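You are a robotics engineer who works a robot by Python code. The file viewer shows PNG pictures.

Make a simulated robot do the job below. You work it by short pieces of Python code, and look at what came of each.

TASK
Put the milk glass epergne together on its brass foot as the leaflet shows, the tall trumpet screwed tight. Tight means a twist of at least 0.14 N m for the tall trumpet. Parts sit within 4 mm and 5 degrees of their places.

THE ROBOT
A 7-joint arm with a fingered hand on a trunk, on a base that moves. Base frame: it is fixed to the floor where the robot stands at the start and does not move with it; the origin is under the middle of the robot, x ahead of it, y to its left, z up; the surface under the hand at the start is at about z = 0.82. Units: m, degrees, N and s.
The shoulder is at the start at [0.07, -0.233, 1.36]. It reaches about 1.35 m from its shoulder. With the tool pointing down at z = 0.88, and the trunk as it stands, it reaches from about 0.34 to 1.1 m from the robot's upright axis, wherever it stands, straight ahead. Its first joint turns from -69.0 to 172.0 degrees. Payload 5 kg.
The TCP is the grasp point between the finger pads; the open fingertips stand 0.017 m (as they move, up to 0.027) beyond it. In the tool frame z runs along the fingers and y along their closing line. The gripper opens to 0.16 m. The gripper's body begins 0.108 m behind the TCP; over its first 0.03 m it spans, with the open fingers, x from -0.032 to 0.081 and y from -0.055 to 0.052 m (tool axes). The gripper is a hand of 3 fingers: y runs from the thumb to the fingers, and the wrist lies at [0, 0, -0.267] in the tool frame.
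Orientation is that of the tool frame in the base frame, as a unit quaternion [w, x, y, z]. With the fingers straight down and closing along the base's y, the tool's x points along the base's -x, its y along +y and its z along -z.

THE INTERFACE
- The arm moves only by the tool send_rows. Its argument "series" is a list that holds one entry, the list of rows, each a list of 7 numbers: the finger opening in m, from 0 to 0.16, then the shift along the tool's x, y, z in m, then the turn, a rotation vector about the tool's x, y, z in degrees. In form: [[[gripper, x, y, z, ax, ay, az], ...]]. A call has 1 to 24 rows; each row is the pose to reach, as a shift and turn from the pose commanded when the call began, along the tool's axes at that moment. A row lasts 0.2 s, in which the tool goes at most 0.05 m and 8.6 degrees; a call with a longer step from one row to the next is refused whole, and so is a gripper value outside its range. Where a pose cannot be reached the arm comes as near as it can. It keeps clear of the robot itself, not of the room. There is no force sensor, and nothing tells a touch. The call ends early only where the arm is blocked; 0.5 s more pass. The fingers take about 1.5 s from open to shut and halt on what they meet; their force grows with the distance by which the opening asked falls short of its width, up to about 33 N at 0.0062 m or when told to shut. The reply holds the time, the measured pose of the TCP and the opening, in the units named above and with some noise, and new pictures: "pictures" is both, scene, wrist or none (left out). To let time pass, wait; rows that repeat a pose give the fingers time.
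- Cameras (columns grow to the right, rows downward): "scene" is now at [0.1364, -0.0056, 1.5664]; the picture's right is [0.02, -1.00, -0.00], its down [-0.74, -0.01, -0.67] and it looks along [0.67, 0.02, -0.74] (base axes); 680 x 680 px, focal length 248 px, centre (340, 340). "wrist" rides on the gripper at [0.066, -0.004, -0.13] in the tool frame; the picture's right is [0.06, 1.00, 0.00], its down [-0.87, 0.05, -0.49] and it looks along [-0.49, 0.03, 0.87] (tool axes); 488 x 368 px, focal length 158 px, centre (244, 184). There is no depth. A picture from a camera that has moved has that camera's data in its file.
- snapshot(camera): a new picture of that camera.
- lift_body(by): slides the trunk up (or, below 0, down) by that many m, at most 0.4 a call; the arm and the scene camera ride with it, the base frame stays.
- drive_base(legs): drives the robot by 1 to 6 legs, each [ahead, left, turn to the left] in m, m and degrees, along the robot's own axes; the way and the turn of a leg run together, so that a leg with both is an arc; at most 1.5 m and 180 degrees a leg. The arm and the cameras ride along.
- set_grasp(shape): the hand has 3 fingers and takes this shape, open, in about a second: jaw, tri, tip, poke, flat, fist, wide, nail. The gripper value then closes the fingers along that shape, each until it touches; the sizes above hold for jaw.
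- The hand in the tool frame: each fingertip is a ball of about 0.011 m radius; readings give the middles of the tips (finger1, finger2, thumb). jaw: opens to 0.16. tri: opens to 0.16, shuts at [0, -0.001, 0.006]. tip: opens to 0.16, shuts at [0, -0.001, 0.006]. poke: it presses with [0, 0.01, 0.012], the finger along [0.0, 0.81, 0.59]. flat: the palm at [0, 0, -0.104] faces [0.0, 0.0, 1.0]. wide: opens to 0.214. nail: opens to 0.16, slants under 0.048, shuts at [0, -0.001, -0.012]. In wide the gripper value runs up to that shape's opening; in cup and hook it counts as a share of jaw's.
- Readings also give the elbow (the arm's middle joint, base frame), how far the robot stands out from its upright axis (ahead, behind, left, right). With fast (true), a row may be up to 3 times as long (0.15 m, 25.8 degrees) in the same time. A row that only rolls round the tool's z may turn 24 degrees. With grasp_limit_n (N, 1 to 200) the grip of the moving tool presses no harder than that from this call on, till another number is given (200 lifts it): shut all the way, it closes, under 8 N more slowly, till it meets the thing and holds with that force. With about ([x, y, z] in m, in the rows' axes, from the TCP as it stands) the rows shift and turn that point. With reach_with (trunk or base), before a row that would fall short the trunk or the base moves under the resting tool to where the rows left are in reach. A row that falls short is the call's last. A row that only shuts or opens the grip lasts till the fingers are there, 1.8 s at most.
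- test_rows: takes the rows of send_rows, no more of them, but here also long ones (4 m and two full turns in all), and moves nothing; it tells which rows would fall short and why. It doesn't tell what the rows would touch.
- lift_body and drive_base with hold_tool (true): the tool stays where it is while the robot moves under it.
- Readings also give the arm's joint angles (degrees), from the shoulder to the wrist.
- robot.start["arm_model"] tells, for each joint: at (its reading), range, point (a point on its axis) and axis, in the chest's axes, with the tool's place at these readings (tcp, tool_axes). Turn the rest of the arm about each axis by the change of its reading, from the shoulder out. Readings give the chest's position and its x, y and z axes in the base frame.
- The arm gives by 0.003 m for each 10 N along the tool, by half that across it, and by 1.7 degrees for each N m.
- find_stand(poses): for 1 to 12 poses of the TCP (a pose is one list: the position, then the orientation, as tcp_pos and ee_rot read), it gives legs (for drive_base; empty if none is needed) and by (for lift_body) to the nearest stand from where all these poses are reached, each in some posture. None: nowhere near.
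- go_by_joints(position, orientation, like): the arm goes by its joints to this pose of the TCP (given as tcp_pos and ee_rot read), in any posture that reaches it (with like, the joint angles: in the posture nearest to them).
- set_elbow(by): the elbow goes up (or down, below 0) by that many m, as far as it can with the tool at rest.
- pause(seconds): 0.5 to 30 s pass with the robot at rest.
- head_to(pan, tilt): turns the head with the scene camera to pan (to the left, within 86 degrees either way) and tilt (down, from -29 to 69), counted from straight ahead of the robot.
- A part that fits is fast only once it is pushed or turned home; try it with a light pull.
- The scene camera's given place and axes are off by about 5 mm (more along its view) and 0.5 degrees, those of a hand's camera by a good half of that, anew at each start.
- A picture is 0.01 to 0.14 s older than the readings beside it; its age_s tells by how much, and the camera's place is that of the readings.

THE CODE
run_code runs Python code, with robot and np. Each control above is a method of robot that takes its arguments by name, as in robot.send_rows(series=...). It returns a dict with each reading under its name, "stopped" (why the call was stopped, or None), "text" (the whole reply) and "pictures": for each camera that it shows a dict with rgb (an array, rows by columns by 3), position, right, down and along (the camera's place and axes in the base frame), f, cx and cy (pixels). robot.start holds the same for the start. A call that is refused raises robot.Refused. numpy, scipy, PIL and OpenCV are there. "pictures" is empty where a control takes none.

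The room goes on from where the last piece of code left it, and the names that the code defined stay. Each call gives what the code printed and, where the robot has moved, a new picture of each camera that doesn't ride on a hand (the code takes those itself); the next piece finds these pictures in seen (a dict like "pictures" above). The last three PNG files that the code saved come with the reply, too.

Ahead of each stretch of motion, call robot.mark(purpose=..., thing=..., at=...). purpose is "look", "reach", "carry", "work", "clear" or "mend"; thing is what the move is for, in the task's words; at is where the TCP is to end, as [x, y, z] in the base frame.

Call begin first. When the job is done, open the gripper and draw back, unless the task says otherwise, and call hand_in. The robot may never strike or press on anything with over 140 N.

Request:
begin()

```text
The code runs in /workdir/runs/start0.
t: 0.0
tcp_pos: [0.6008, -0.3498, 1.1467]
ee_rot: [-0.001, 0.0, 1.0, -0.001]
width: 0.16
shape: jaw
fingertips: [[0.0154, 0.0901, 0.0074], [-0.0145, 0.0902, 0.007], [0.0005, -0.0922, 0.0053]]
joint angles: [-30.5, 135.9, 28.6, 127.2, -57.1, 23.2, 67.8]
elbow: [0.3091, -0.6087, 1.7002]
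trunk travel left (down, up): [-0.75, 0.19]
robot x, y, heading: [0.0012, 0.0022, 0.1]
stands out: [0.661, 0.28, 0.28, 0.717]
chest position: [0.0045, -0.0061, 1.3595]
chest axes: [[1.0, 0.0, -0.0033], [0.0, 1.0, 0.0046], [0.0033, -0.0046, 1.0]]
head pan, tilt: [1.1, 47.9]
at 0 s; pictures: scene
```

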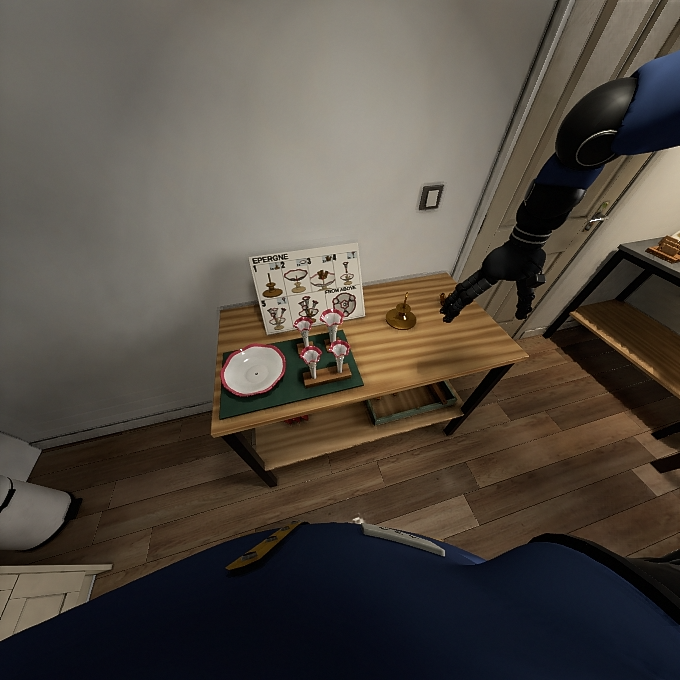

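```python
from PIL import Image
import cv2, json
print({k:v for k,v in robot.start.items() if k not in('pictures','text')})
s=robot.snapshot(camera='scene')
p=s['pictures']['scene']
print({k:v for k,v in p.items() if k!='rgb'})
def crop(p,box,scale,name):
    im=Image.fromarray(p['rgb']).crop(box)
    im=im.resize((int(im.width*scale),int(im.height*scale)),Image.BICUBIC)
    im.save(name)
crop(p,(200,230,480,440),4.5,'a.png')
crop(p,(240,235,375,340),9,'b.png')
w=robot.snapshot(camera='wrist')['pictures']['wrist']
print({k:v for k,v in w.items() if k!='rgb'})
crop(w,(0,0,488,368),2.5,'c.png')
```

```text
{'stopped': None, 't': 0.0, 'tcp_pos': [0.6008, -0.3498, 1.1467], 'ee_rot': [-0.001, 0.0, 1.0, -0.001], 'width': 0.16, 'shape': 'jaw', 'fingertips': [[0.0154, 0.0901, 0.0074], [-0.0145, 0.0902, 0.007], [0.0005, -0.0922, 0.0053]], 'joint angles': [-30.5, 135.9, 28.6, 127.2, -57.1, 23.2, 67.8], 'elbow': [0.3091, -0.6087, 1.7002], 'trunk travel left (down, up)': [-0.75, 0.19], 'robot x, y, heading': [0.0012, 0.0022, 0.1], 'stands out': [0.661, 0.28, 0.28, 0.717], 'chest position': [0.0045, -0.0061, 1.3595], 'chest axes': [[1.0, 0.0, -0.0033], [0.0, 1.0, 0.0046], [0.0033, -0.0046, 1.0]], 'head pan, tilt': [1.1, 47.9], 'arm_model': {'at': [-30.52, 135.92, 28.62, 127.15, -57.1, 23.18, 67.77], 'range': [[-66.0, 170.0], [-23.0, 147.0], [-147.0, 147.0], [2.0, 144.0], [-84.0, 84.0], [-115.0, 115.0], [-172.0, 172.0]], 'point': [[0.0655, -0.1391, 0.0014], [0.0655, -0.227, 0.0018], [0.1266, -0.3437, 0.1068], [0.3041, -0.6031, 0.3459], [0.5562, -0.3226, 0.1482], [0.5911, -0.3373, 0.0619], [0.5914, -0.3378, 0.0069]], 'axis': [[0.0, -1.0, 0.0046], [-0.8631, 0.0023, 0.505], [0.3628, -0.6928, 0.6233], [-0.105, 0.6342, 0.766], [0.8484, -0.3448, 0.4017], [0.3787, 0.9255, -0.0053], [0.0062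, -0.0083, -0.9999]], 'slides': [False, False, False, False, False, False, False], 'tcp': [0.5927, -0.3395, -0.2048], 'tool_axes': [[-1.0, 0.0003, -0.0062], [0.0004, 1.0, -0.0083], [0.0062, -0.0083, -0.9999]]}}
{'position': array([ 0.1364, -0.0056,  1.5664]), 'right': array([ 0.0192, -0.9998, -0.0046]), 'down': array([-0.7439, -0.0112, -0.6682]), 'along': array([ 0.668 ,  0.0163, -0.744 ]), 'f': 247.9, 'cx': 340.0, 'cy': 340.0, 'age_s': 0.039}
{'position': array([ 0.5322, -0.3548,  1.2766]), 'right': array([-6.220e-02,  9.981e-01,  8.000e-04]), 'down': array([0.8694, 0.0537, 0.4913]), 'along': array([ 0.4903,  0.0312, -0.871 ]), 'f': 158.5, 'cx': 244.0, 'cy': 184.0, 'age_s': 0.027}
at 0 s; pictures: a.png, b.png, c.png
```

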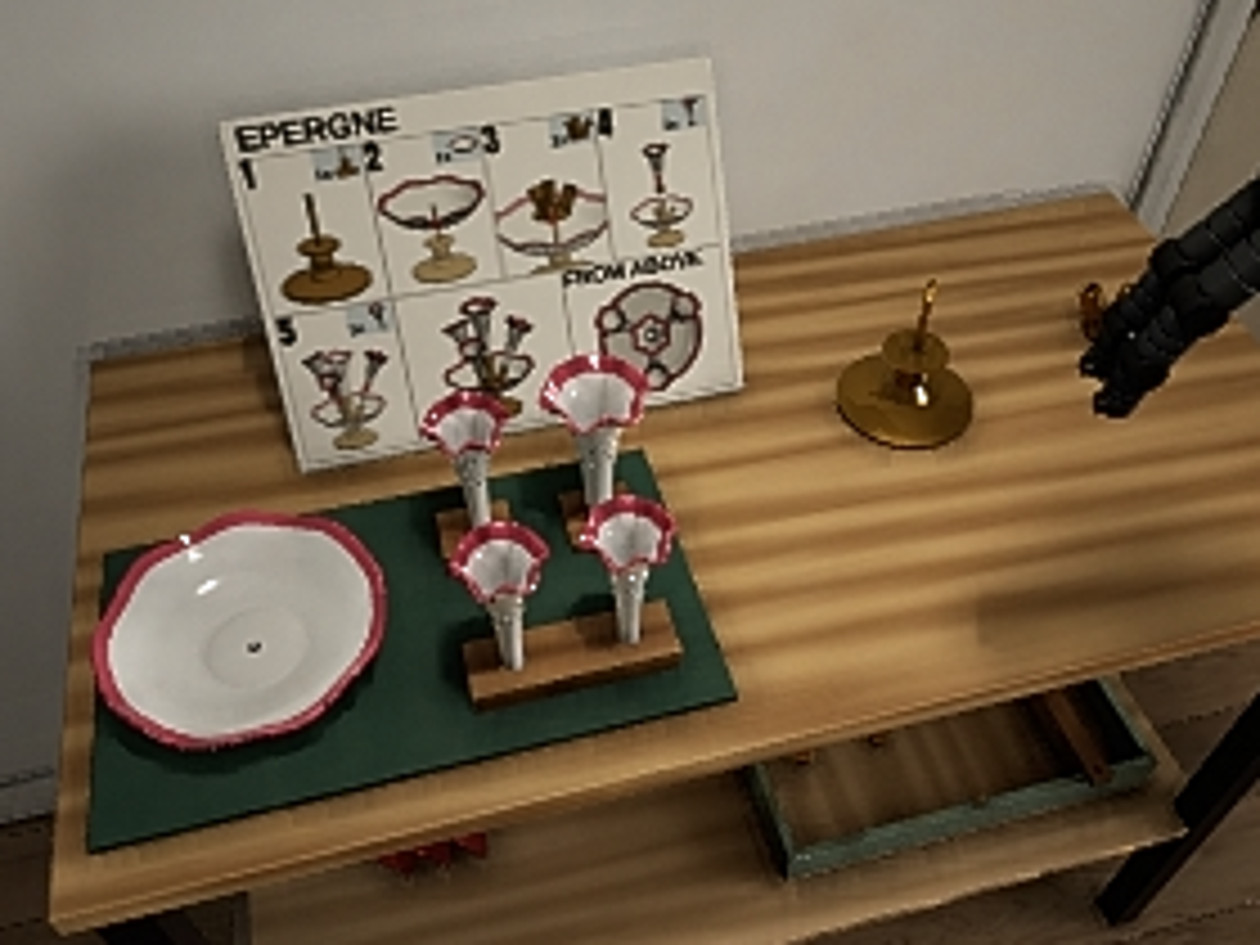

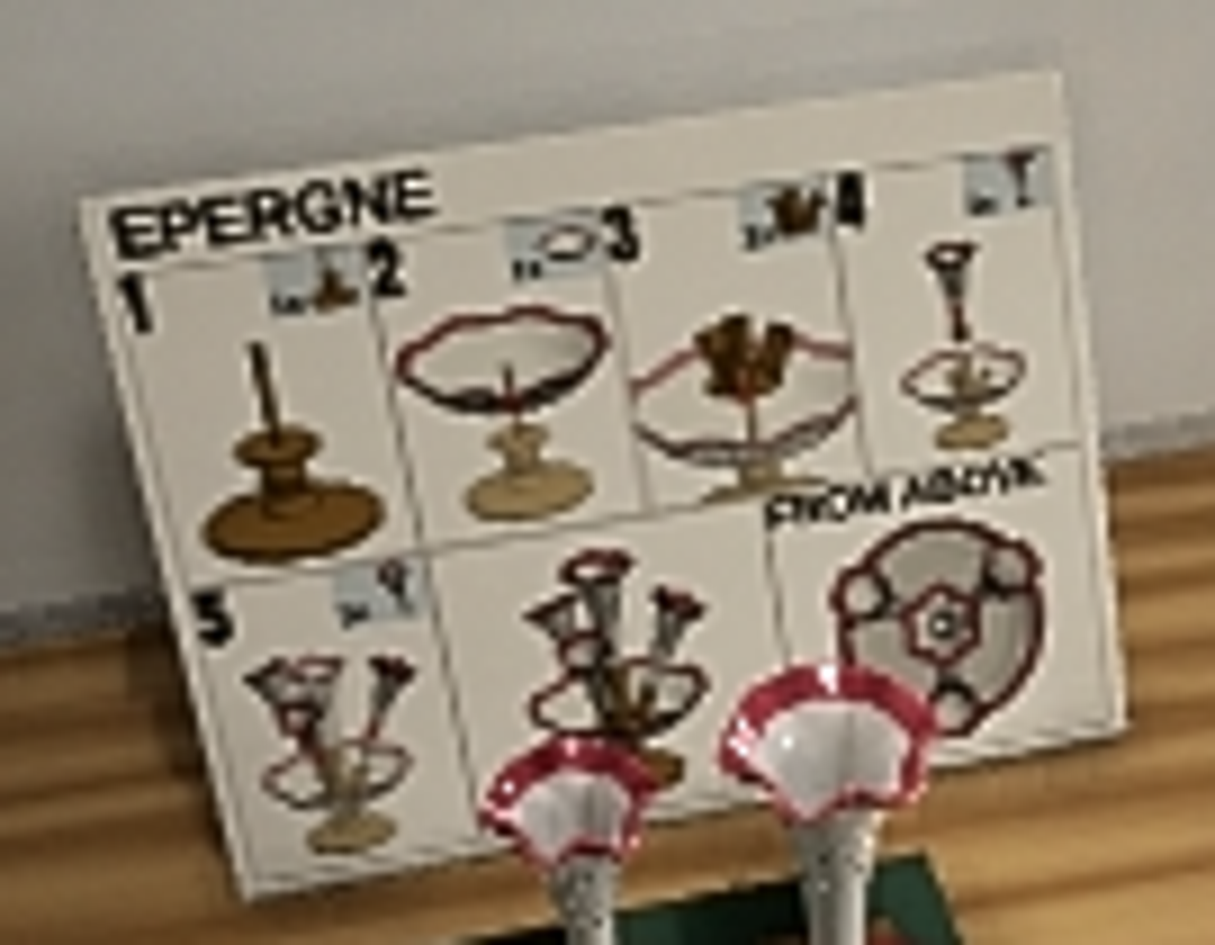

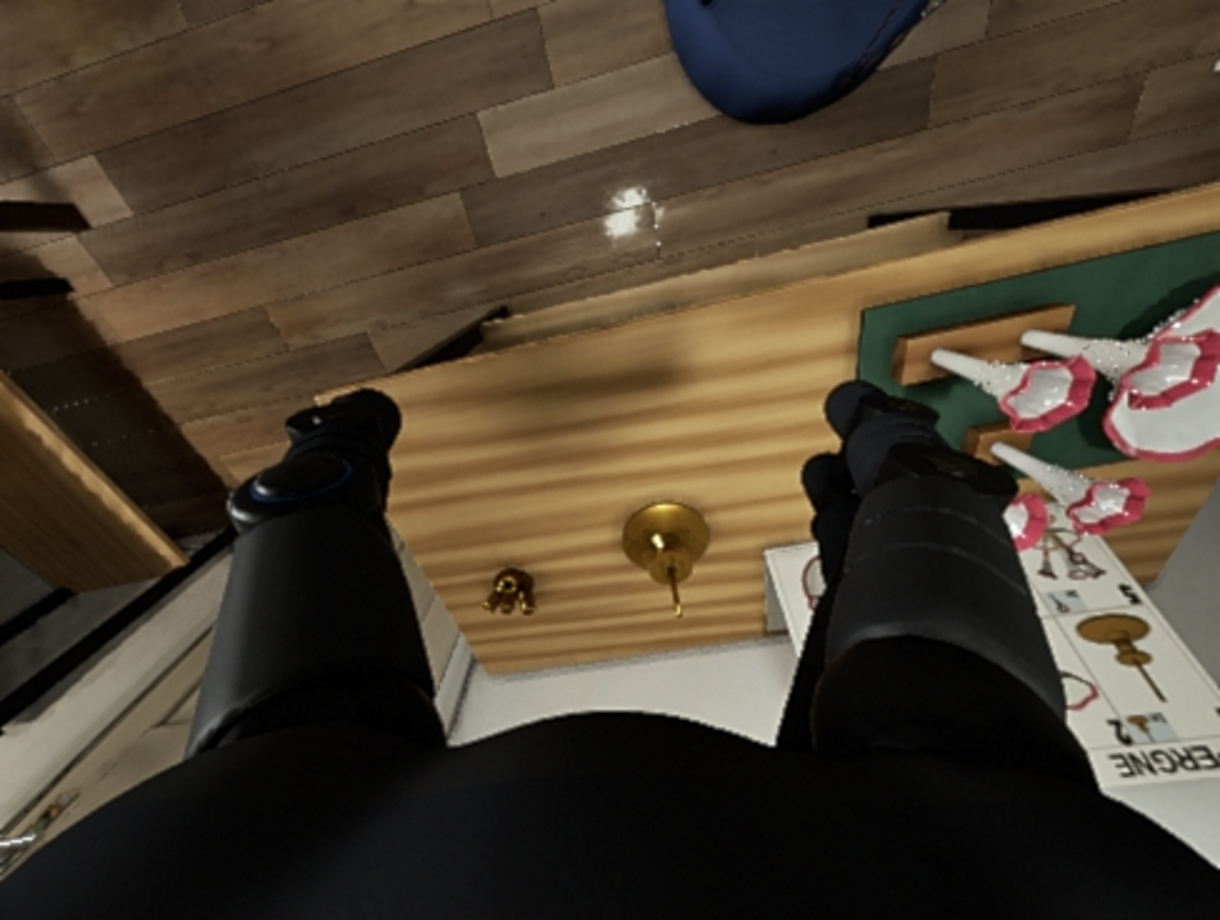

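```python
from scipy.spatial.transform import Rotation as Rot
np.set_printoptions(precision=4,suppress=True,linewidth=150)
def avg(cam,n=8):
    ps=[robot.snapshot(camera=cam)['pictures'][cam] for i in range(n)]
    q=dict(ps[-1])
    q['f32']=np.mean([a['rgb'].astype(np.float32) for a in ps],0)
    q['rgb']=np.clip(q['f32']+.5,0,255).astype(np.uint8)
    for k in('position','right','down','along'):
        q[k]=np.mean([a[k] for a in ps],0)
    return q
def ray(p,u,v):
    d=p['along']+p['right']*(u-p['cx'])/p['f']+p['down']*(v-p['cy'])/p['f']
    return d/np.linalg.norm(d)
def onz(p,u,v,z):
    d=ray(p,u,v);return p['position']+d*(z-p['position'][2])/d[2]
def proj(p,X):
    X=np.asarray(X,float)-p['position']
    z=X@p['along']
    return np.stack([p['cx']+p['f']*(X@p['right'])/z,p['cy']+p['f']*(X@p['down'])/z],-1)
def tri(obs):
    A=np.zeros((3,3));b=np.zeros(3)
    for p,u,v in obs:
        d=ray(p,u,v);M=np.eye(3)-np.outer(d,d);A+=M;b+=M@p['position']
    X=np.linalg.solve(A,b)
    return X,[np.round(proj(p,X)-(u,v),1) for p,u,v in obs]
from PIL import ImageDraw
def gcrop(p,box,scale,name,step=10,marks=None,gain=1.0,lines=None,gamma=1.0):
    # continuous coords: pixel i covers [i,i+1]
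    a=p['rgb'].astype(np.float32)
    a=np.clip(255*(a*gain/255)**gamma,0,255).astype(np.uint8)
    im=Image.fromarray(a).crop(box)
    im=im.resize((int(im.width*scale),int(im.height*scale)),Image.LANCZOS)
    d=ImageDraw.Draw(im)
    if step:
        for u in range((box[0]//step+1)*step,box[2],step):
            x=(u-box[0])*scale; d.line([(x,0),(x,8)],fill=(0,255,255)); d.text((x+2,8),str(u),fill=(0,255,255))
            for v in range((box[1]//step+1)*step,box[3],step):
                y=(v-box[1])*scale; d.ellipse([x-1,y-1,x+1,y+1],fill=(0,255,255))
        for v in range((box[1]//step+1)*step,box[3],step):
            y=(v-box[1])*scale; d.line([(0,y),(8,y)],fill=(0,255,255)); d.text((10,y-5),str(v),fill=(0,255,255))
    if marks is not None:
        for u,v in marks:
            x=(u-box[0])*scale;y=(v-box[1])*scale
            d.line([(x-4,y),(x+4,y)],fill=(0,255,0));d.line([(x,y-4),(x,y+4)],fill=(0,255,0))
    if lines is not None:
        for L in lines:
            d.line([((u-box[0])*scale,(v-box[1])*scale) for u,v in L],fill=(0,255,0))
    im.save(name)
S0=avg('scene',12);W0=avg('wrist',12)
gcrop(S0,(240,235,375,340),9,'a.png',step=0)
gcrop(S0,(370,270,470,345),12,'b.png')
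gcrop(W0,(180,185,300,265),10,'c.png')
```

```text
at 0 s; pictures: a.png, b.png, c.png
```

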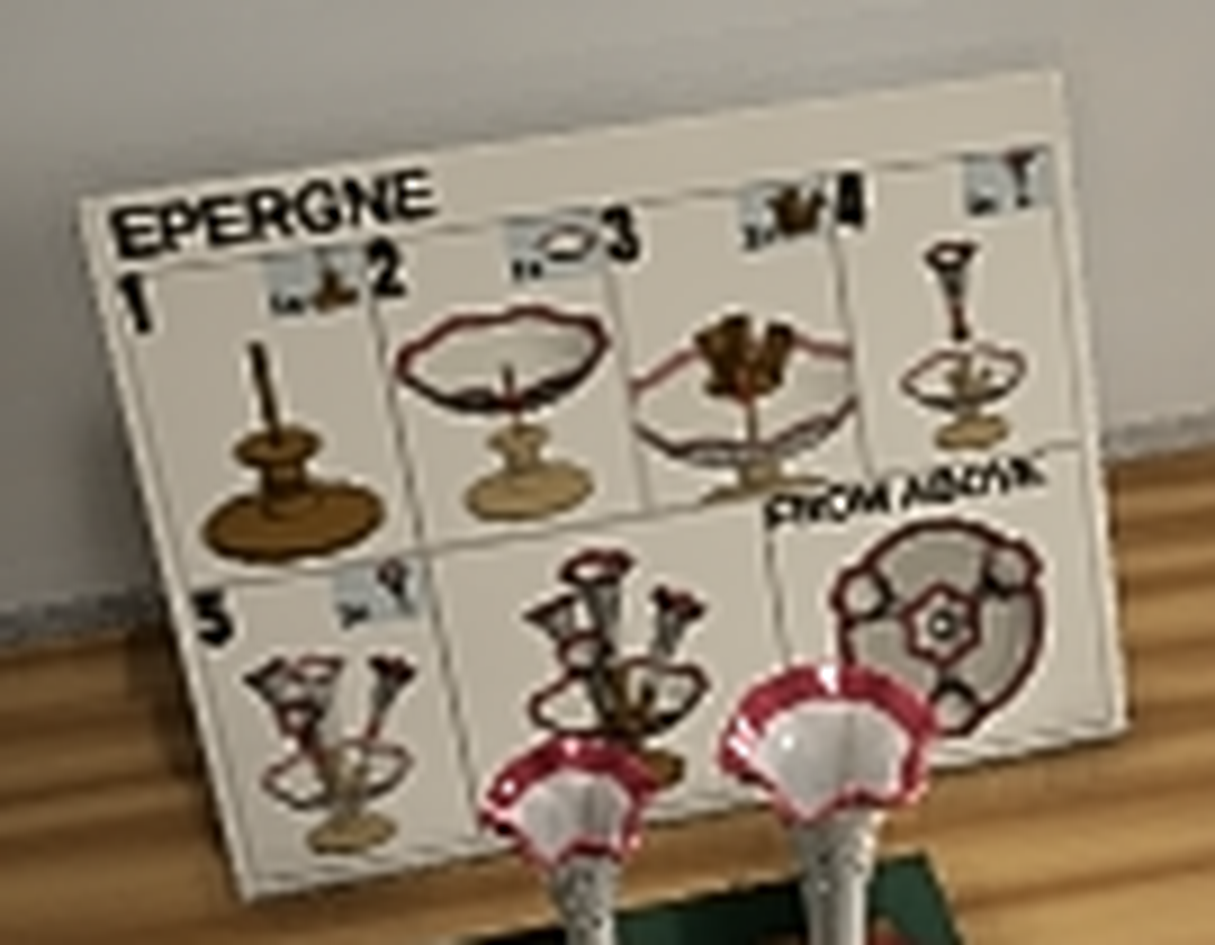

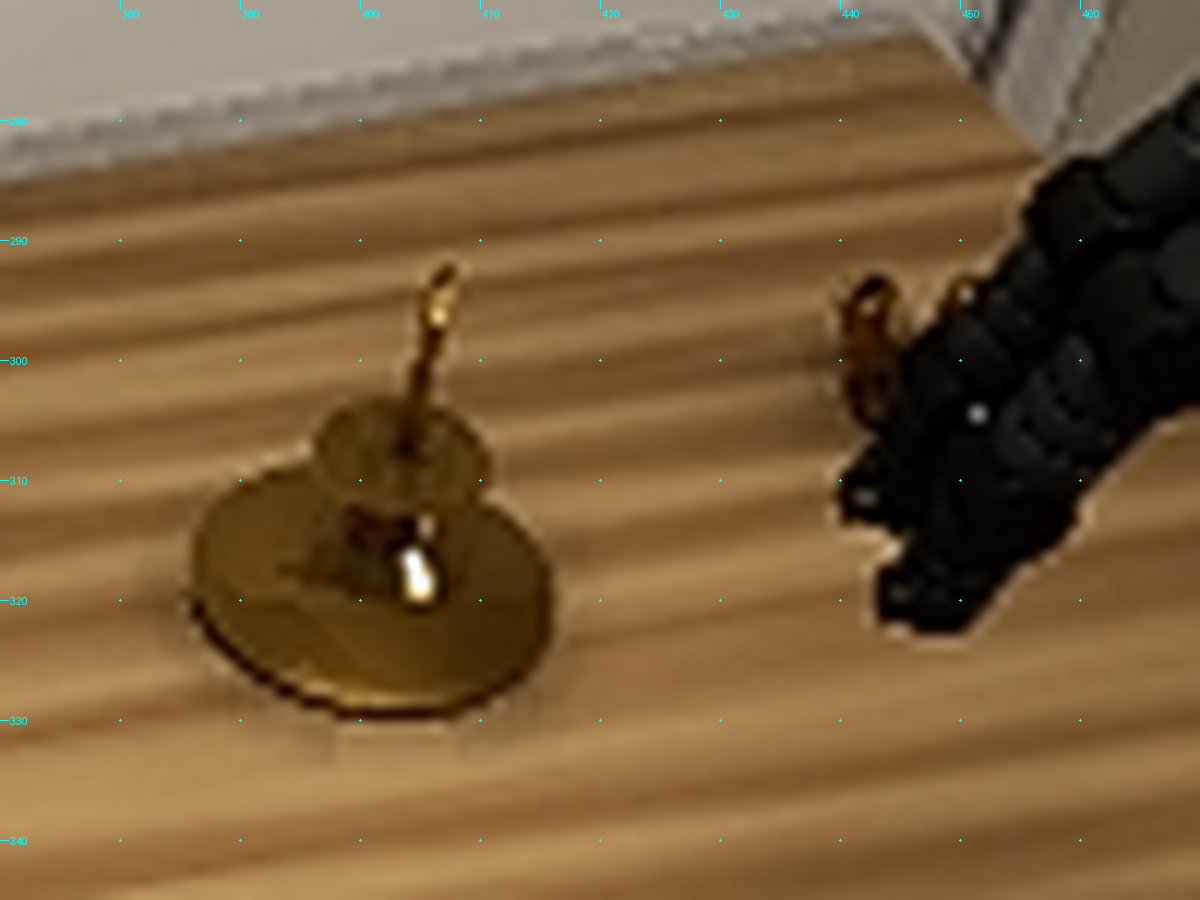

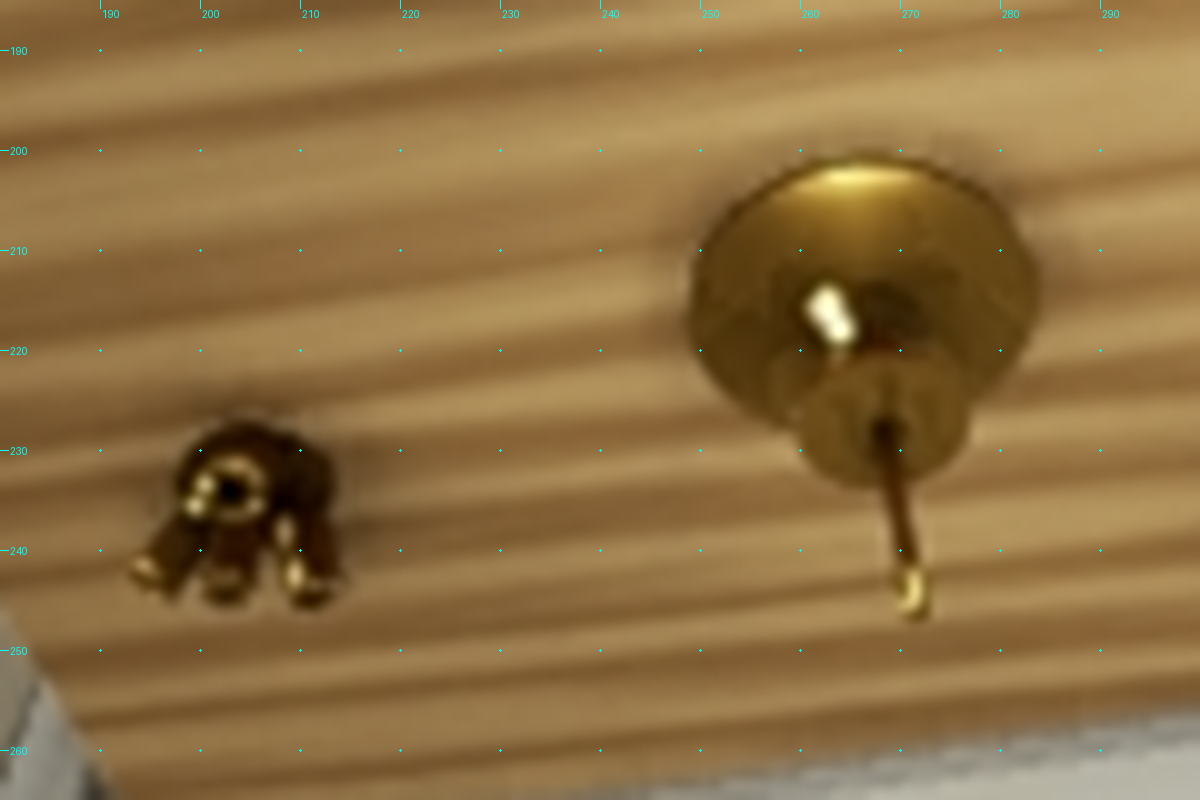

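```python
print('rod top',tri([(S0,407.2,292.5),(W0,271.6,246)]))
print('seat',tri([(S0,403.6,307.8),(W0,268.3,227.5)]))
print('base',tri([(S0,401,318.5),(W0,266.3,215)]))
for nm,uv in dict(FL=(211.5,435),FR=(528.5,356.5),BR=(447,273),BL=(220,309)).items(): print(nm,onz(S0,*uv,0.82))
print(onz(W0,205,234,0.83))
gcrop(S0,(285,300,375,395),11,'a.png')
gcrop(W0,(335,105,488,235),8,'b.png')
gcrop(S0,(210,330,300,425),11,'c.png')
```

```text
rod top (array([ 0.9168, -0.2493,  0.9671]), [array([0.1, 1.8]), array([0.3, 2.6])])
seat (array([ 0.9139, -0.2491,  0.894 ]), [array([0.2, 1.4]), array([0.3, 1.8])])
base (array([ 0.9096, -0.2487,  0.8373]), [array([0.4, 1.5]), array([0.5, 1.8])])
FL [0.4154 0.3911 0.82  ]
FR [ 0.7331 -0.7074  0.82  ]
BR [ 1.2946 -0.5498  0.82  ]
BL [0.9888 0.5633 0.82  ]
[ 1.0185 -0.4779  0.83  ]
at 0 s; pictures: a.png, b.png, c.png
```

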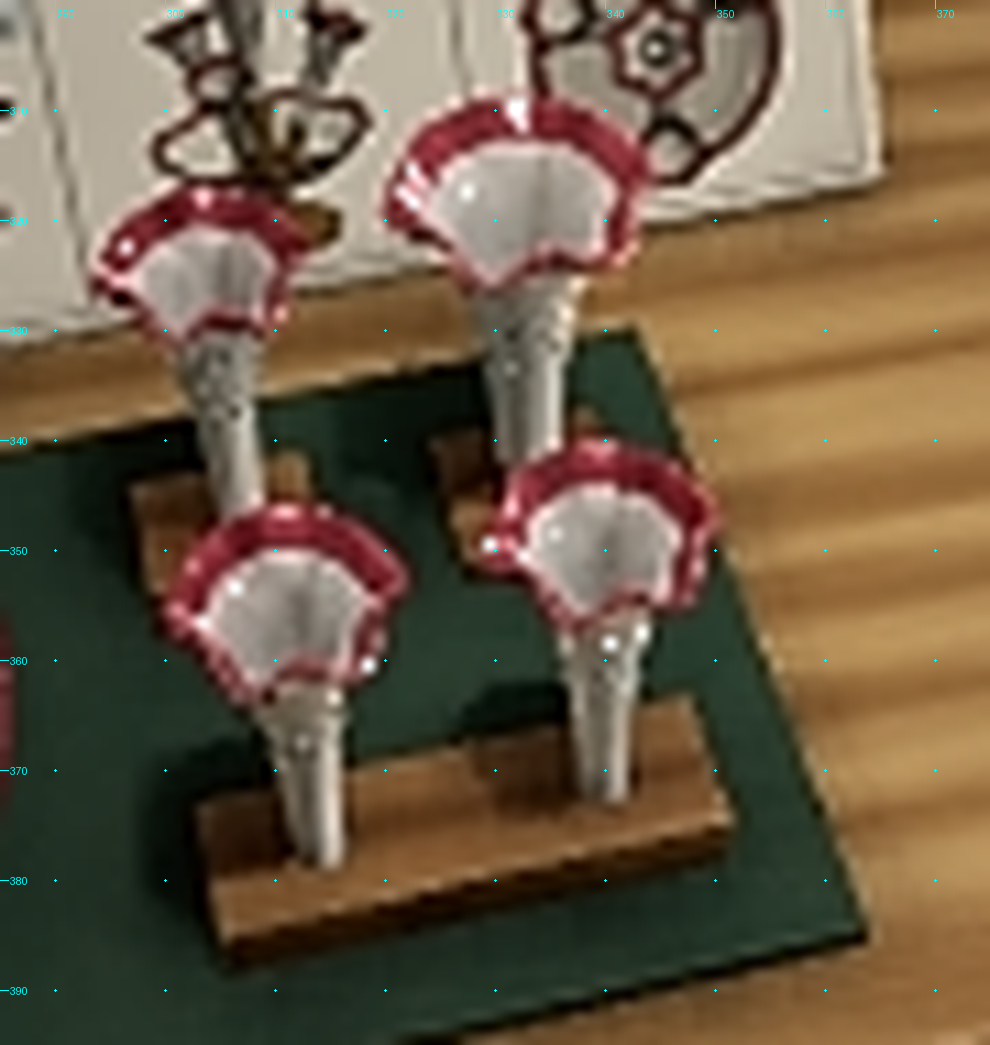

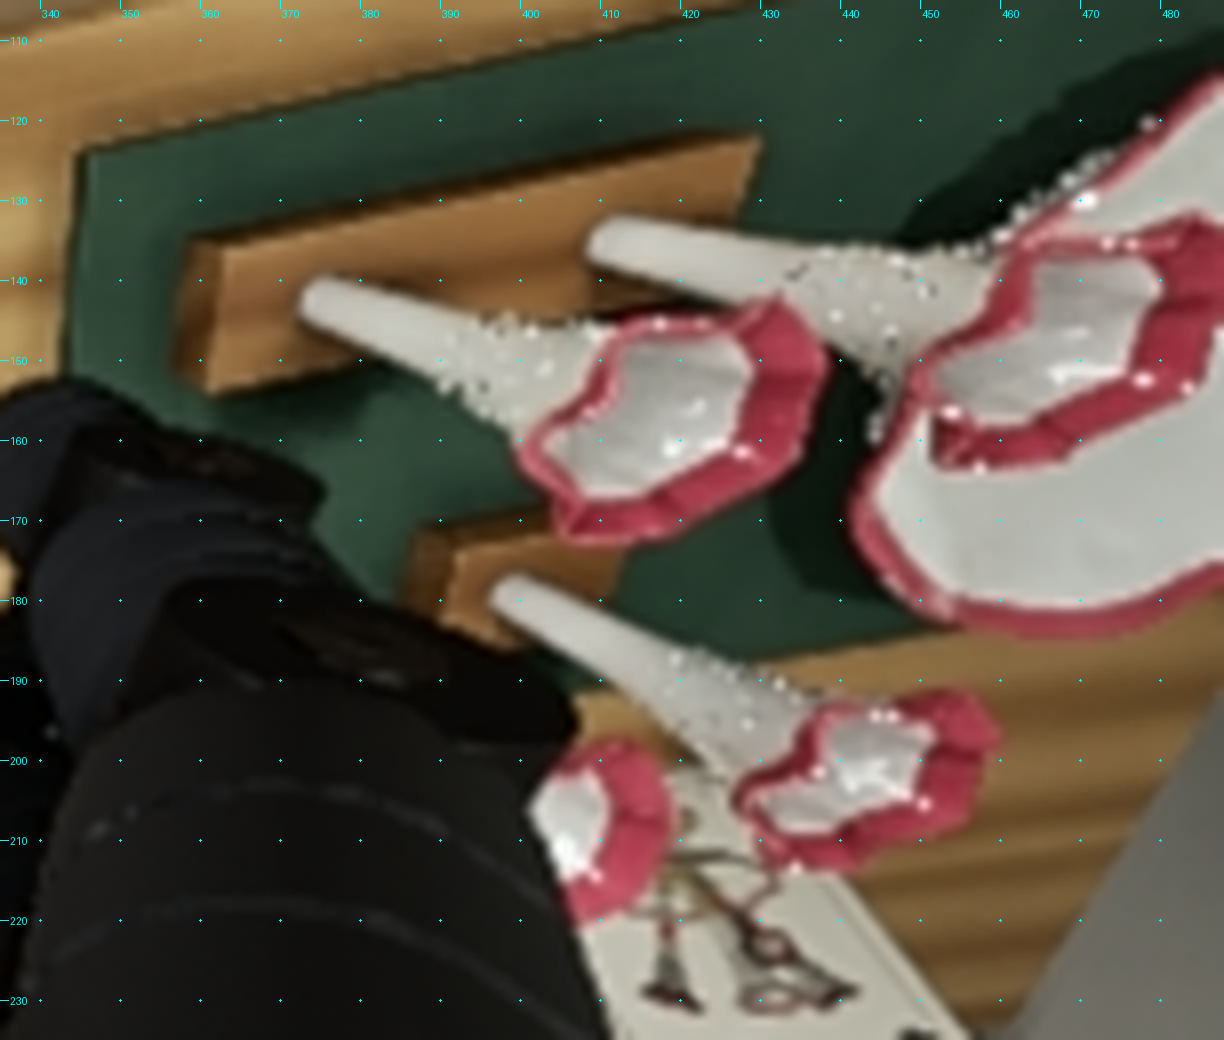

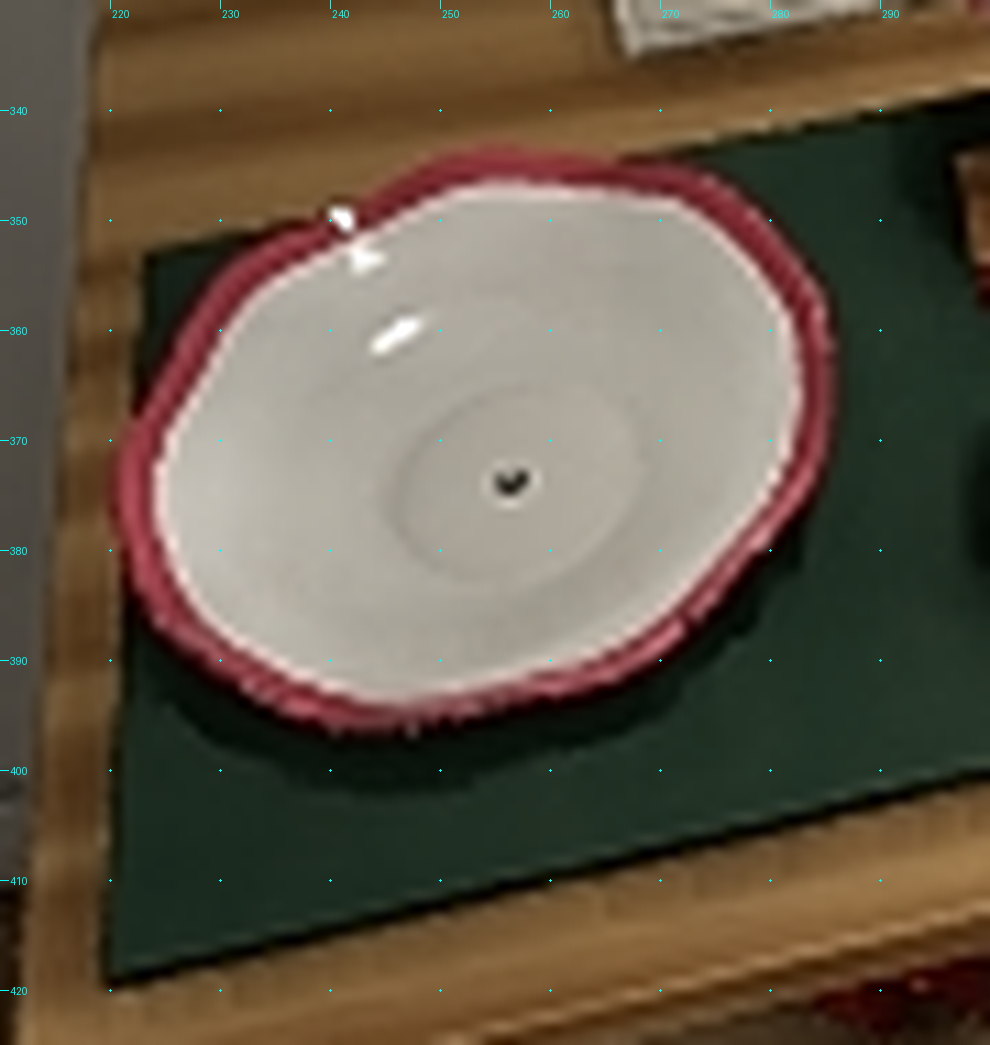

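```python
from scipy.optimize import least_squares
print('hole',onz(S0,256.3,373.7,0.83))
print('T1 base',tri([(S0,339.8,371.8),(W0,375.2,142.3)]))
print('T2 base',tri([(S0,313.8,377.6),(W0,411.5,135)]))
print('T1 top',tri([(S0,339.5,349),(W0,419,158)]))
print('T3 top',tri([(S0,303.5,324.5),(W0,443,202)]))
print('mat corner',tri([(S0,364,385.3),(W0,344.3,123.6)]))
print('block',tri([(S0,351.7,374.8),(W0,362.8,135.3)]), tri([(S0,305.5,385.6),(W0,430.2,122.3)]))
# dish outer edge
a=S0['f32']; red=(a[...,0]-a[...,1])
m=((red>35)&(a[...,2]>0.75*a[...,1])).astype(np.uint8); sub=np.zeros_like(m); sub[338:402,215:290]=m[338:402,215:290]
cs,_=cv2.findContours(cv2.morphologyEx(sub,cv2.MORPH_CLOSE,np.ones((5,5))),cv2.RETR_EXTERNAL,cv2.CHAIN_APPROX_NONE)
c=max(cs,key=len)[:,0,:]+0.5
for z in (0.85,0.86,0.87,0.88):
    P=np.array([onz(S0,u,v,z) for u,v in c])[:,:2]
    r=least_squares(lambda x:np.linalg.norm(P-x[:2],axis=1)-x[2],[0.65,0.3,0.1]);print(z,r.x,r.fun.std())
AM=robot.start['arm_model']
Q0=np.array(AM['at']);PT=np.array(AM['point']);AX=np.array(AM['axis']);AX/=np.linalg.norm(AX,axis=1)[:,None];RG=np.array(AM['range'])
T0=np.array(AM['tcp']);R0=Rot.from_matrix(np.array(AM['tool_axes']).T).as_matrix()
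def fk(q,joints=False):
    R=np.eye(3);t=np.zeros(3);pts=[]
    for i in range(7):
        pts.append(R@PT[i]+t)
        Ri=Rot.from_rotvec(AX[i]*np.radians(q[i]-Q0[i])).as_matrix()
        t=t+R@(PT[i]-Ri@PT[i]);R=R@Ri
    if joints: return R@T0+t,R@R0,np.array(pts)
    return R@T0+t,R@R0
print(fk(Q0,True)); print(fk(np.zeros(7),True))
```

```text
hole [0.6316 0.3058 0.83  ]
T1 base (array([0.6246, 0.0062, 0.8527]), [array([0.5, 1. ]), array([0.7, 1.3])])
T2 base (array([0.6003, 0.0943, 0.8511]), [array([0.4, 1.1]), array([0.7, 1.3])])
T1 top (array([0.6247, 0.0067, 0.9748]), [array([0.4, 1.3]), array([1. , 1.9])])
T3 top (array([0.7279, 0.1307, 0.9752]), [array([0.3, 1.7]), array([1.3, 2.4])])
mat corner (array([ 0.5868, -0.0784,  0.8276]), [array([0.7, 1.2]), array([0.8, 1.6])])
block (array([ 0.6095, -0.0356,  0.8553]), [array([0.7, 1.5]), array([1. , 1.9])]) (array([0.5663, 0.1184, 0.8553]), [array([0.4, 1. ]), array([0.7, 1.3])])
0.85 [0.6437 0.3118 0.1114] 0.0026128139004394386
0.86 [0.6366 0.3073 0.1098] 0.0025763424612931956
0.87 [0.6295 0.3029 0.1082] 0.00253987102214686
0.88 [0.6225 0.2985 0.1067] 0.0025033995830005817
(array([ 0.5927, -0.3395, -0.2048]), array([[-1.    ,  0.0004,  0.0062],
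       [ 0.0003,  1.    , -0.0083],
       [-0.0062, -0.0083, -0.9999]]), array([[ 0.0655, -0.1391,  0.0014],
       [ 0.0655, -0.227 ,  0.0018],
       [ 0.1266, -0.3437,  0.1068],
       [ 0.3041, -0.6031,  0.3459],
       [ 0.5562, -0.3226,  0.1482],
       [ 0.5911, -0.3373,  0.0619],
       [ 0.5914, -0.3378,  0.0069]]))
(array([ 0.0699, -0.2332, -1.3449]), array([[-0.    ,  1.    ,  0.0032],
       [ 1.    ,  0.0001, -0.0046],
       [-0.0046,  0.0032, -1.    ]]), array([[ 0.0655, -0.1391,  0.0014],
       [ 0.0655, -0.227 ,  0.0018],
       [ 0.066 , -0.2278, -0.1667],
       [ 0.105 , -0.2296, -0.5596],
       [ 0.0686, -0.2316, -0.9839],
       [ 0.0689, -0.2321, -1.0781],
       [ 0.0691, -0.2323, -1.1331]]))
at 0 s; pictures: none, as the robot has not moved
```

```python
def rotv(ax,deg): return Rot.from_rotvec(np.asarray(ax,float)/np.linalg.norm(ax)*np.radians(deg)).as_matrix()
def _rod(a,th):
    K=np.array([[0,-a[2],a[1]],[a[2],0,-a[0]],[-a[1],a[0],0]]);return np.eye(3)+np.sin(th)*K+(1-np.cos(th))*K@K
def fkj(q):
    R=np.eye(3);t=np.zeros(3);pts=[];axs=[]
    for i in range(7):
        pts.append(R@PT[i]+t);axs.append(R@AX[i])
        Ri=_rod(AX[i],np.radians(q[i]-Q0[i]))
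        t=t+R@(PT[i]-Ri@PT[i]);R=R@Ri
    p=R@T0+t;pts=np.array(pts);axs=np.array(axs)
    J=np.vstack([np.cross(axs,p-pts).T,axs.T])
    return p,R@R0,J,pts
MID=RG.mean(1);HALF=(RG[:,1]-RG[:,0])/2
def ik(p,R,q=None,it=60,w=0.15):
    q=(Q0 if q is None else q).copy()
    for k in range(it):
        pp,RR,J,pts=fkj(q)
        e=np.r_[p-pp,Rot.from_matrix(R@RR.T).as_rotvec()]
        Jp=J.T@np.linalg.inv(J@J.T+1e-4*np.eye(6))
        g=-((q-MID)/HALF)**5*w*(k<it-10)
        dq=Jp@e+(np.eye(7)-Jp@J)@g
        dq*=min(1,0.3/max(1e-9,abs(dq).max()))
        q=np.clip(q+np.degrees(dq),RG[:,0],RG[:,1])
    pp,RR,J,pts=fkj(q)
    return q,np.linalg.norm(p-pp)+0.2*Rot.from_matrix(R@RR.T).magnitude(),pts
RD=np.array([[-1,0,0],[0,1,0],[0,0,-1.]]).T
Z=np.array([0,0,1.])
def Rdown(yaw): return rotv(Z,yaw)@RD
def dirv(az): return np.array([np.cos(np.radians(az)),np.sin(np.radians(az)),0])
def Rdish(az,pitch):
    z=dirv(az)*np.cos(np.radians(pitch))-Z*np.sin(np.radians(pitch)); x=dirv(az-90); return np.array([x,np.cross(z,x),z]).T
def Rtilt(az,tilt,yaw): return rotv(dirv(az+90),tilt)@Rdown(yaw)
F=np.array([0.914,-0.249,0])
keys={'dish':(np.array([0.63,0.304,0.855])-0.09*dirv(35),Rdish(35,35)),
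'dishup':(np.array([0.63,0.304,1.1])-0.09*dirv(35),Rdish(35,35)),
'dishfoot':(F+[0,0,0.93]-0.09*dirv(16),Rdish(16,35)),
'holder':(np.array([1.02,-0.478,0.85]),Rdown(0)),
'T2':(np.array([0.6,0.094,0.97]),Rdown(16)),'T2up':(np.array([0.6,0.094,1.15]),Rdown(16)),
'tall':(F+[0,0,1.15],Rdown(16))}
for az in (196,76,-44,16,136,-104): keys['s%d'%az]=(F+[0,0,1.08]+0.11*dirv(az),Rtilt(az,27,16))
for st in [(0,0,0,0),(0.2,-0.15,16,0),(0.2,-0.15,16,-0.12),(0.17,-0.05,16,-0.1),(0.22,-0.25,16,-0.1)]:
    print(st)
    Rc=rotv(Z,st[2]);c=np.array([st[0],st[1],1.3595+st[3]])
    for k,(p,R) in keys.items():
        q,e,pts=ik(Rc.T@(p-c),Rc.T@R)
        print('  ',k,np.round(q),round(e,3),'marg',np.round(np.min(HALF-abs(q-MID))),'elbow',np.round(pts[3],2))
gcrop(S0,(430,200,560,335),8,'a.png',gamma=0.5)
```

```text
(0, 0, 0, 0)
   dish [-66. 147.  47. 142.  -8. -98. -42.] 0.679 marg 0.0 elbow [ 0.52 -0.51  0.18]
   dishup [ -66.  147.   55.  144.   70. -101. -125.] 0.55 marg 0.0 elbow [ 0.52 -0.51  0.18]
   dishfoot [-66. 137.  19. 117.  15. -38. -65.] 0.005 marg 0.0 elbow [ 0.46 -0.6   0.14]
   holder [-66. 147.  19.  54. -30.  43.  50.] 0.305 marg 0.0 elbow [ 0.52 -0.52  0.17]
   T2 [-66. 147.  66. 119. -63.   5.  88.] 0.286 marg 0.0 elbow [ 0.52 -0.5   0.19]
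   T2up [-65. 147.  79. 117. -75.  19.  86.] 0.211 marg 0.0 elbow [ 0.51 -0.5   0.2 ]
   tall [-62. 147.  54.  77. -73.  29.  31.] 0.094 marg 0.0 elbow [ 0.51 -0.51  0.21]
   s196 [-50. 136.  36. 116. -39.  -4.  49.] 0.0 marg 11.0 elbow [ 0.4  -0.6   0.25]
   s76 [-66. 147.  53.  69. -84.  21.  37.] 0.402 marg 0.0 elbow [ 0.52 -0.51  0.18]
   s-44 [-66. 147.  12.  52.  -3.  82.  64.] 0.271 marg 0.0 elbow [ 0.51 -0.53  0.16]
   s16 [-66. 147.  10.  59. -43.  77.  43.] 0.554 marg 0.0 elbow [ 0.51 -0.53  0.16]
   s136 [-66. 147.  64. 103. -82.  -8.  60.] 0.123 marg 0.0 elbow [ 0.52 -0.5   0.19]
   s-104 [-55. 138.  30.  87. -28.  40.  40.] 0.0 marg 9.0 elbow [ 0.44 -0.59  0.22]
(0.2, -0.15, 16, 0)
   dish [-66. 147. -38. 144. -84. -76. 172.] 1.585 marg 0.0 elbow [ 0.5  -0.55  0.16]
   dishup [-66. 147. -15. 144. -84. -66. 172.] 1.471 marg 0.0 elbow [ 0.51 -0.54  0.16]
   dishfoot [-66. 147.  22. 144. -71. -91.  36.] 0.16 marg 0.0 elbow [ 0.52 -0.52  0.17]
   holder [-60. 133.  17.  99. -38.  13.  61.] 0.0 marg 6.0 elbow [ 0.42 -0.63  0.17]
   T2 [-66. 147.  70. 134. -64.  -1. 125.] 0.326 marg 0.0 elbow [ 0.52 -0.5   0.19]
   T2up [-61. 147.  83. 133. -68.  19. 124.] 0.235 marg 0.0 elbow [ 0.5  -0.5   0.24]
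   tall [-40. 140.  38. 119. -60.  24.  68.] 0.0 marg 7.0 elbow [ 0.37 -0.57  0.32]
   s196 [-37. 131.  30. 144. -52. -22.  83.] 0.069 marg 0.0 elbow [ 0.32 -0.64  0.29]
   s76 [-65. 147.  55.  99. -84.  25.  66.] 0.142 marg 0.0 elbow [ 0.52 -0.51  0.19]
   s-44 [-48. 135.  25.  97. -45.  51.  49.] 0.0 marg 12.0 elbow [ 0.39 -0.61  0.25]
   s16 [-65. 147.  45.  79. -84.  48.  37.] 0.091 marg 0.0 elbow [ 0.52 -0.51  0.18]
   s136 [-62. 147.  61. 132. -84.   0. 101.] 0.063 marg 0.0 elbow [ 0.5  -0.5   0.22]
   s-104 [-22. 112.  12. 127. -42.  15.  50.] 0.0 marg 17.0 elbow [ 0.18 -0.75  0.19]
(0.2, -0.15, 16, -0.12)
   dish [-66. 147. -19. 144. -84. -69. 172.] 1.484 marg 0.0 elbow [ 0.5  -0.54  0.16]
   dishup [-37. 147.  74. 144. -84. -34.  93.] 0.789 marg 0.0 elbow [ 0.37 -0.5   0.39]
   dishfoot [-50. 119.  12. 144.   3. -70. -65.] 0.139 marg 0.0 elbow [ 0.3  -0.72  0.15]
   holder [-48. 130.  18. 103. -48.  17.  59.] 0.0 marg 17.0 elbow [ 0.36 -0.65  0.23]
   T2 [-66. 147.  81. 134. -70.  12. 125.] 0.258 marg 0.0 elbow [ 0.52 -0.5   0.2 ]
   T2up [-47. 147.  84. 129. -64.  34. 121.] 0.206 marg 0.0 elbow [ 0.43 -0.5   0.33]
   tall [-31. 141.  39. 116. -65.  36.  65.] 0.0 marg 6.0 elbow [ 0.32 -0.56  0.38]
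   s196 [-21. 130.  33. 144. -57.  -3.  84.] 0.058 marg 0.0 elbow [ 0.23 -0.64  0.34]
   s76 [-53. 147.  52.  98. -84.  35.  61.] 0.155 marg 0.0 elbow [ 0.47 -0.51  0.28]
   s-44 [-39. 137.  25.  96. -53.  58.  46.] 0.0 marg 10.0 elbow [ 0.36 -0.6   0.31]
   s16 [-55. 147.  37.  79. -84.  58.  30.] 0.132 marg 0.0 elbow [ 0.48 -0.51  0.26]
   s136 [-48. 147.  63. 131. -84.  13.  94.] 0.05 marg 0.0 elbow [ 0.44 -0.5   0.32]
   s-104 [-10. 114.  14. 126. -49.  26.  55.] 0.0 marg 18.0 elbow [ 0.14 -0.74  0.23]
(0.17, -0.05, 16, -0.1)
   dish [ -66.  147.   48.  144.   20. -115.  -61.] 0.681 marg 0.0 elbow [ 0.52 -0.51  0.18]
   dishup [ -66.  147.   21.  144.   -7. -115.    1.] 0.734 marg 0.0 elbow [ 0.52 -0.52  0.17]
   dishfoot [-27.  66.  18. 144. -46. -52. -77.] 0.056 marg 0.0 elbow [-0.   -0.74 -0.21]
   holder [-48. 127.  12.  95. -46.  21.  49.] 0.0 marg 18.0 elbow [ 0.35 -0.67  0.21]
   T2 [-66. 147.  77. 139. -71.  10. 119.] 0.141 marg 0.0 elbow [ 0.52 -0.5   0.2 ]
   T2up [-47. 147.  80. 135. -65.  33. 116.] 0.092 marg 0.0 elbow [ 0.43 -0.5   0.34]
   tall [-27. 137.  28. 113. -64.  34.  54.] 0.0 marg 10.0 elbow [ 0.28 -0.59  0.37]
   s196 [ -6. 121.  12. 144. -55.  -4.  65.] 0.005 marg 0.0 elbow [ 0.13 -0.7   0.29]
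   s76 [-52. 147.  45.  99. -84.  31.  55.] 0.089 marg 0.0 elbow [ 0.46 -0.51  0.28]
   s-44 [-39. 137.  16.  89. -54.  62.  34.] 0.0 marg 10.0 elbow [ 0.36 -0.6   0.3 ]
   s16 [-55. 147.  29.  75. -84.  58.  21.] 0.105 marg 0.0 elbow [ 0.48 -0.52  0.26]
   s136 [-40. 147.  46. 134. -77.   7.  86.] 0.005 marg 0.0 elbow [ 0.4  -0.51  0.36]
   s-104 [ -0. 112.  -2. 118. -50.  30.  42.] 0.0 marg 26.0 elbow [ 0.1  -0.75  0.22]
(0.22, -0.25, 16, -0.1)
   dish [-66. 147.  17. 144. -84. -49. 172.] 1.411 marg 0.0 elbow [ 0.52 -0.52  0.17]
   dishup [-66. 147. -14. 144. -84. -67. 172.] 1.576 marg 0.0 elbow [ 0.51 -0.54  0.16]
   dishfoot [-66. 143.  18. 144.  38. -86. -78.] 0.118 marg 0.0 elbow [ 0.5  -0.55  0.16]
   holder [-54. 135.  25. 107. -47.  14.  69.] 0.0 marg 12.0 elbow [ 0.42 -0.61  0.22]
   T2 [-66. 147.  81. 129. -69.  10. 129.] 0.392 marg 0.0 elbow [ 0.52 -0.5   0.2 ]
   T2up [-50. 147.  84. 124. -63.  31. 125.] 0.331 marg 0.0 elbow [ 0.45 -0.5   0.31]
   tall [-39. 147.  49. 116. -64.  34.  75.] 0.0 marg 0.0 elbow [ 0.39 -0.51  0.37]
   s196 [-35. 141.  49. 144. -60.  -6. 100.] 0.056 marg 0.0 elbow [ 0.35 -0.55  0.36]
   s76 [-58. 147.  57.  95. -84.  35.  67.] 0.238 marg 0.0 elbow [ 0.49 -0.51  0.25]
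   s-44 [-45. 138.  34. 100. -49.  53.  58.] 0.0 marg 9.0 elbow [ 0.39 -0.58  0.29]
   s16 [-59. 147.  47.  79. -84.  55.  40.] 0.172 marg 0.0 elbow [ 0.5  -0.51  0.23]
   s136 [-55. 147.  69. 127. -84.  14. 101.] 0.142 marg 0.0 elbow [ 0.47 -0.5   0.28]
   s-104 [-25. 120.  27. 131. -42.  18.  67.] 0.0 marg 13.0 elbow [ 0.22 -0.71  0.26]
at 0 s; pictures: a.png
```

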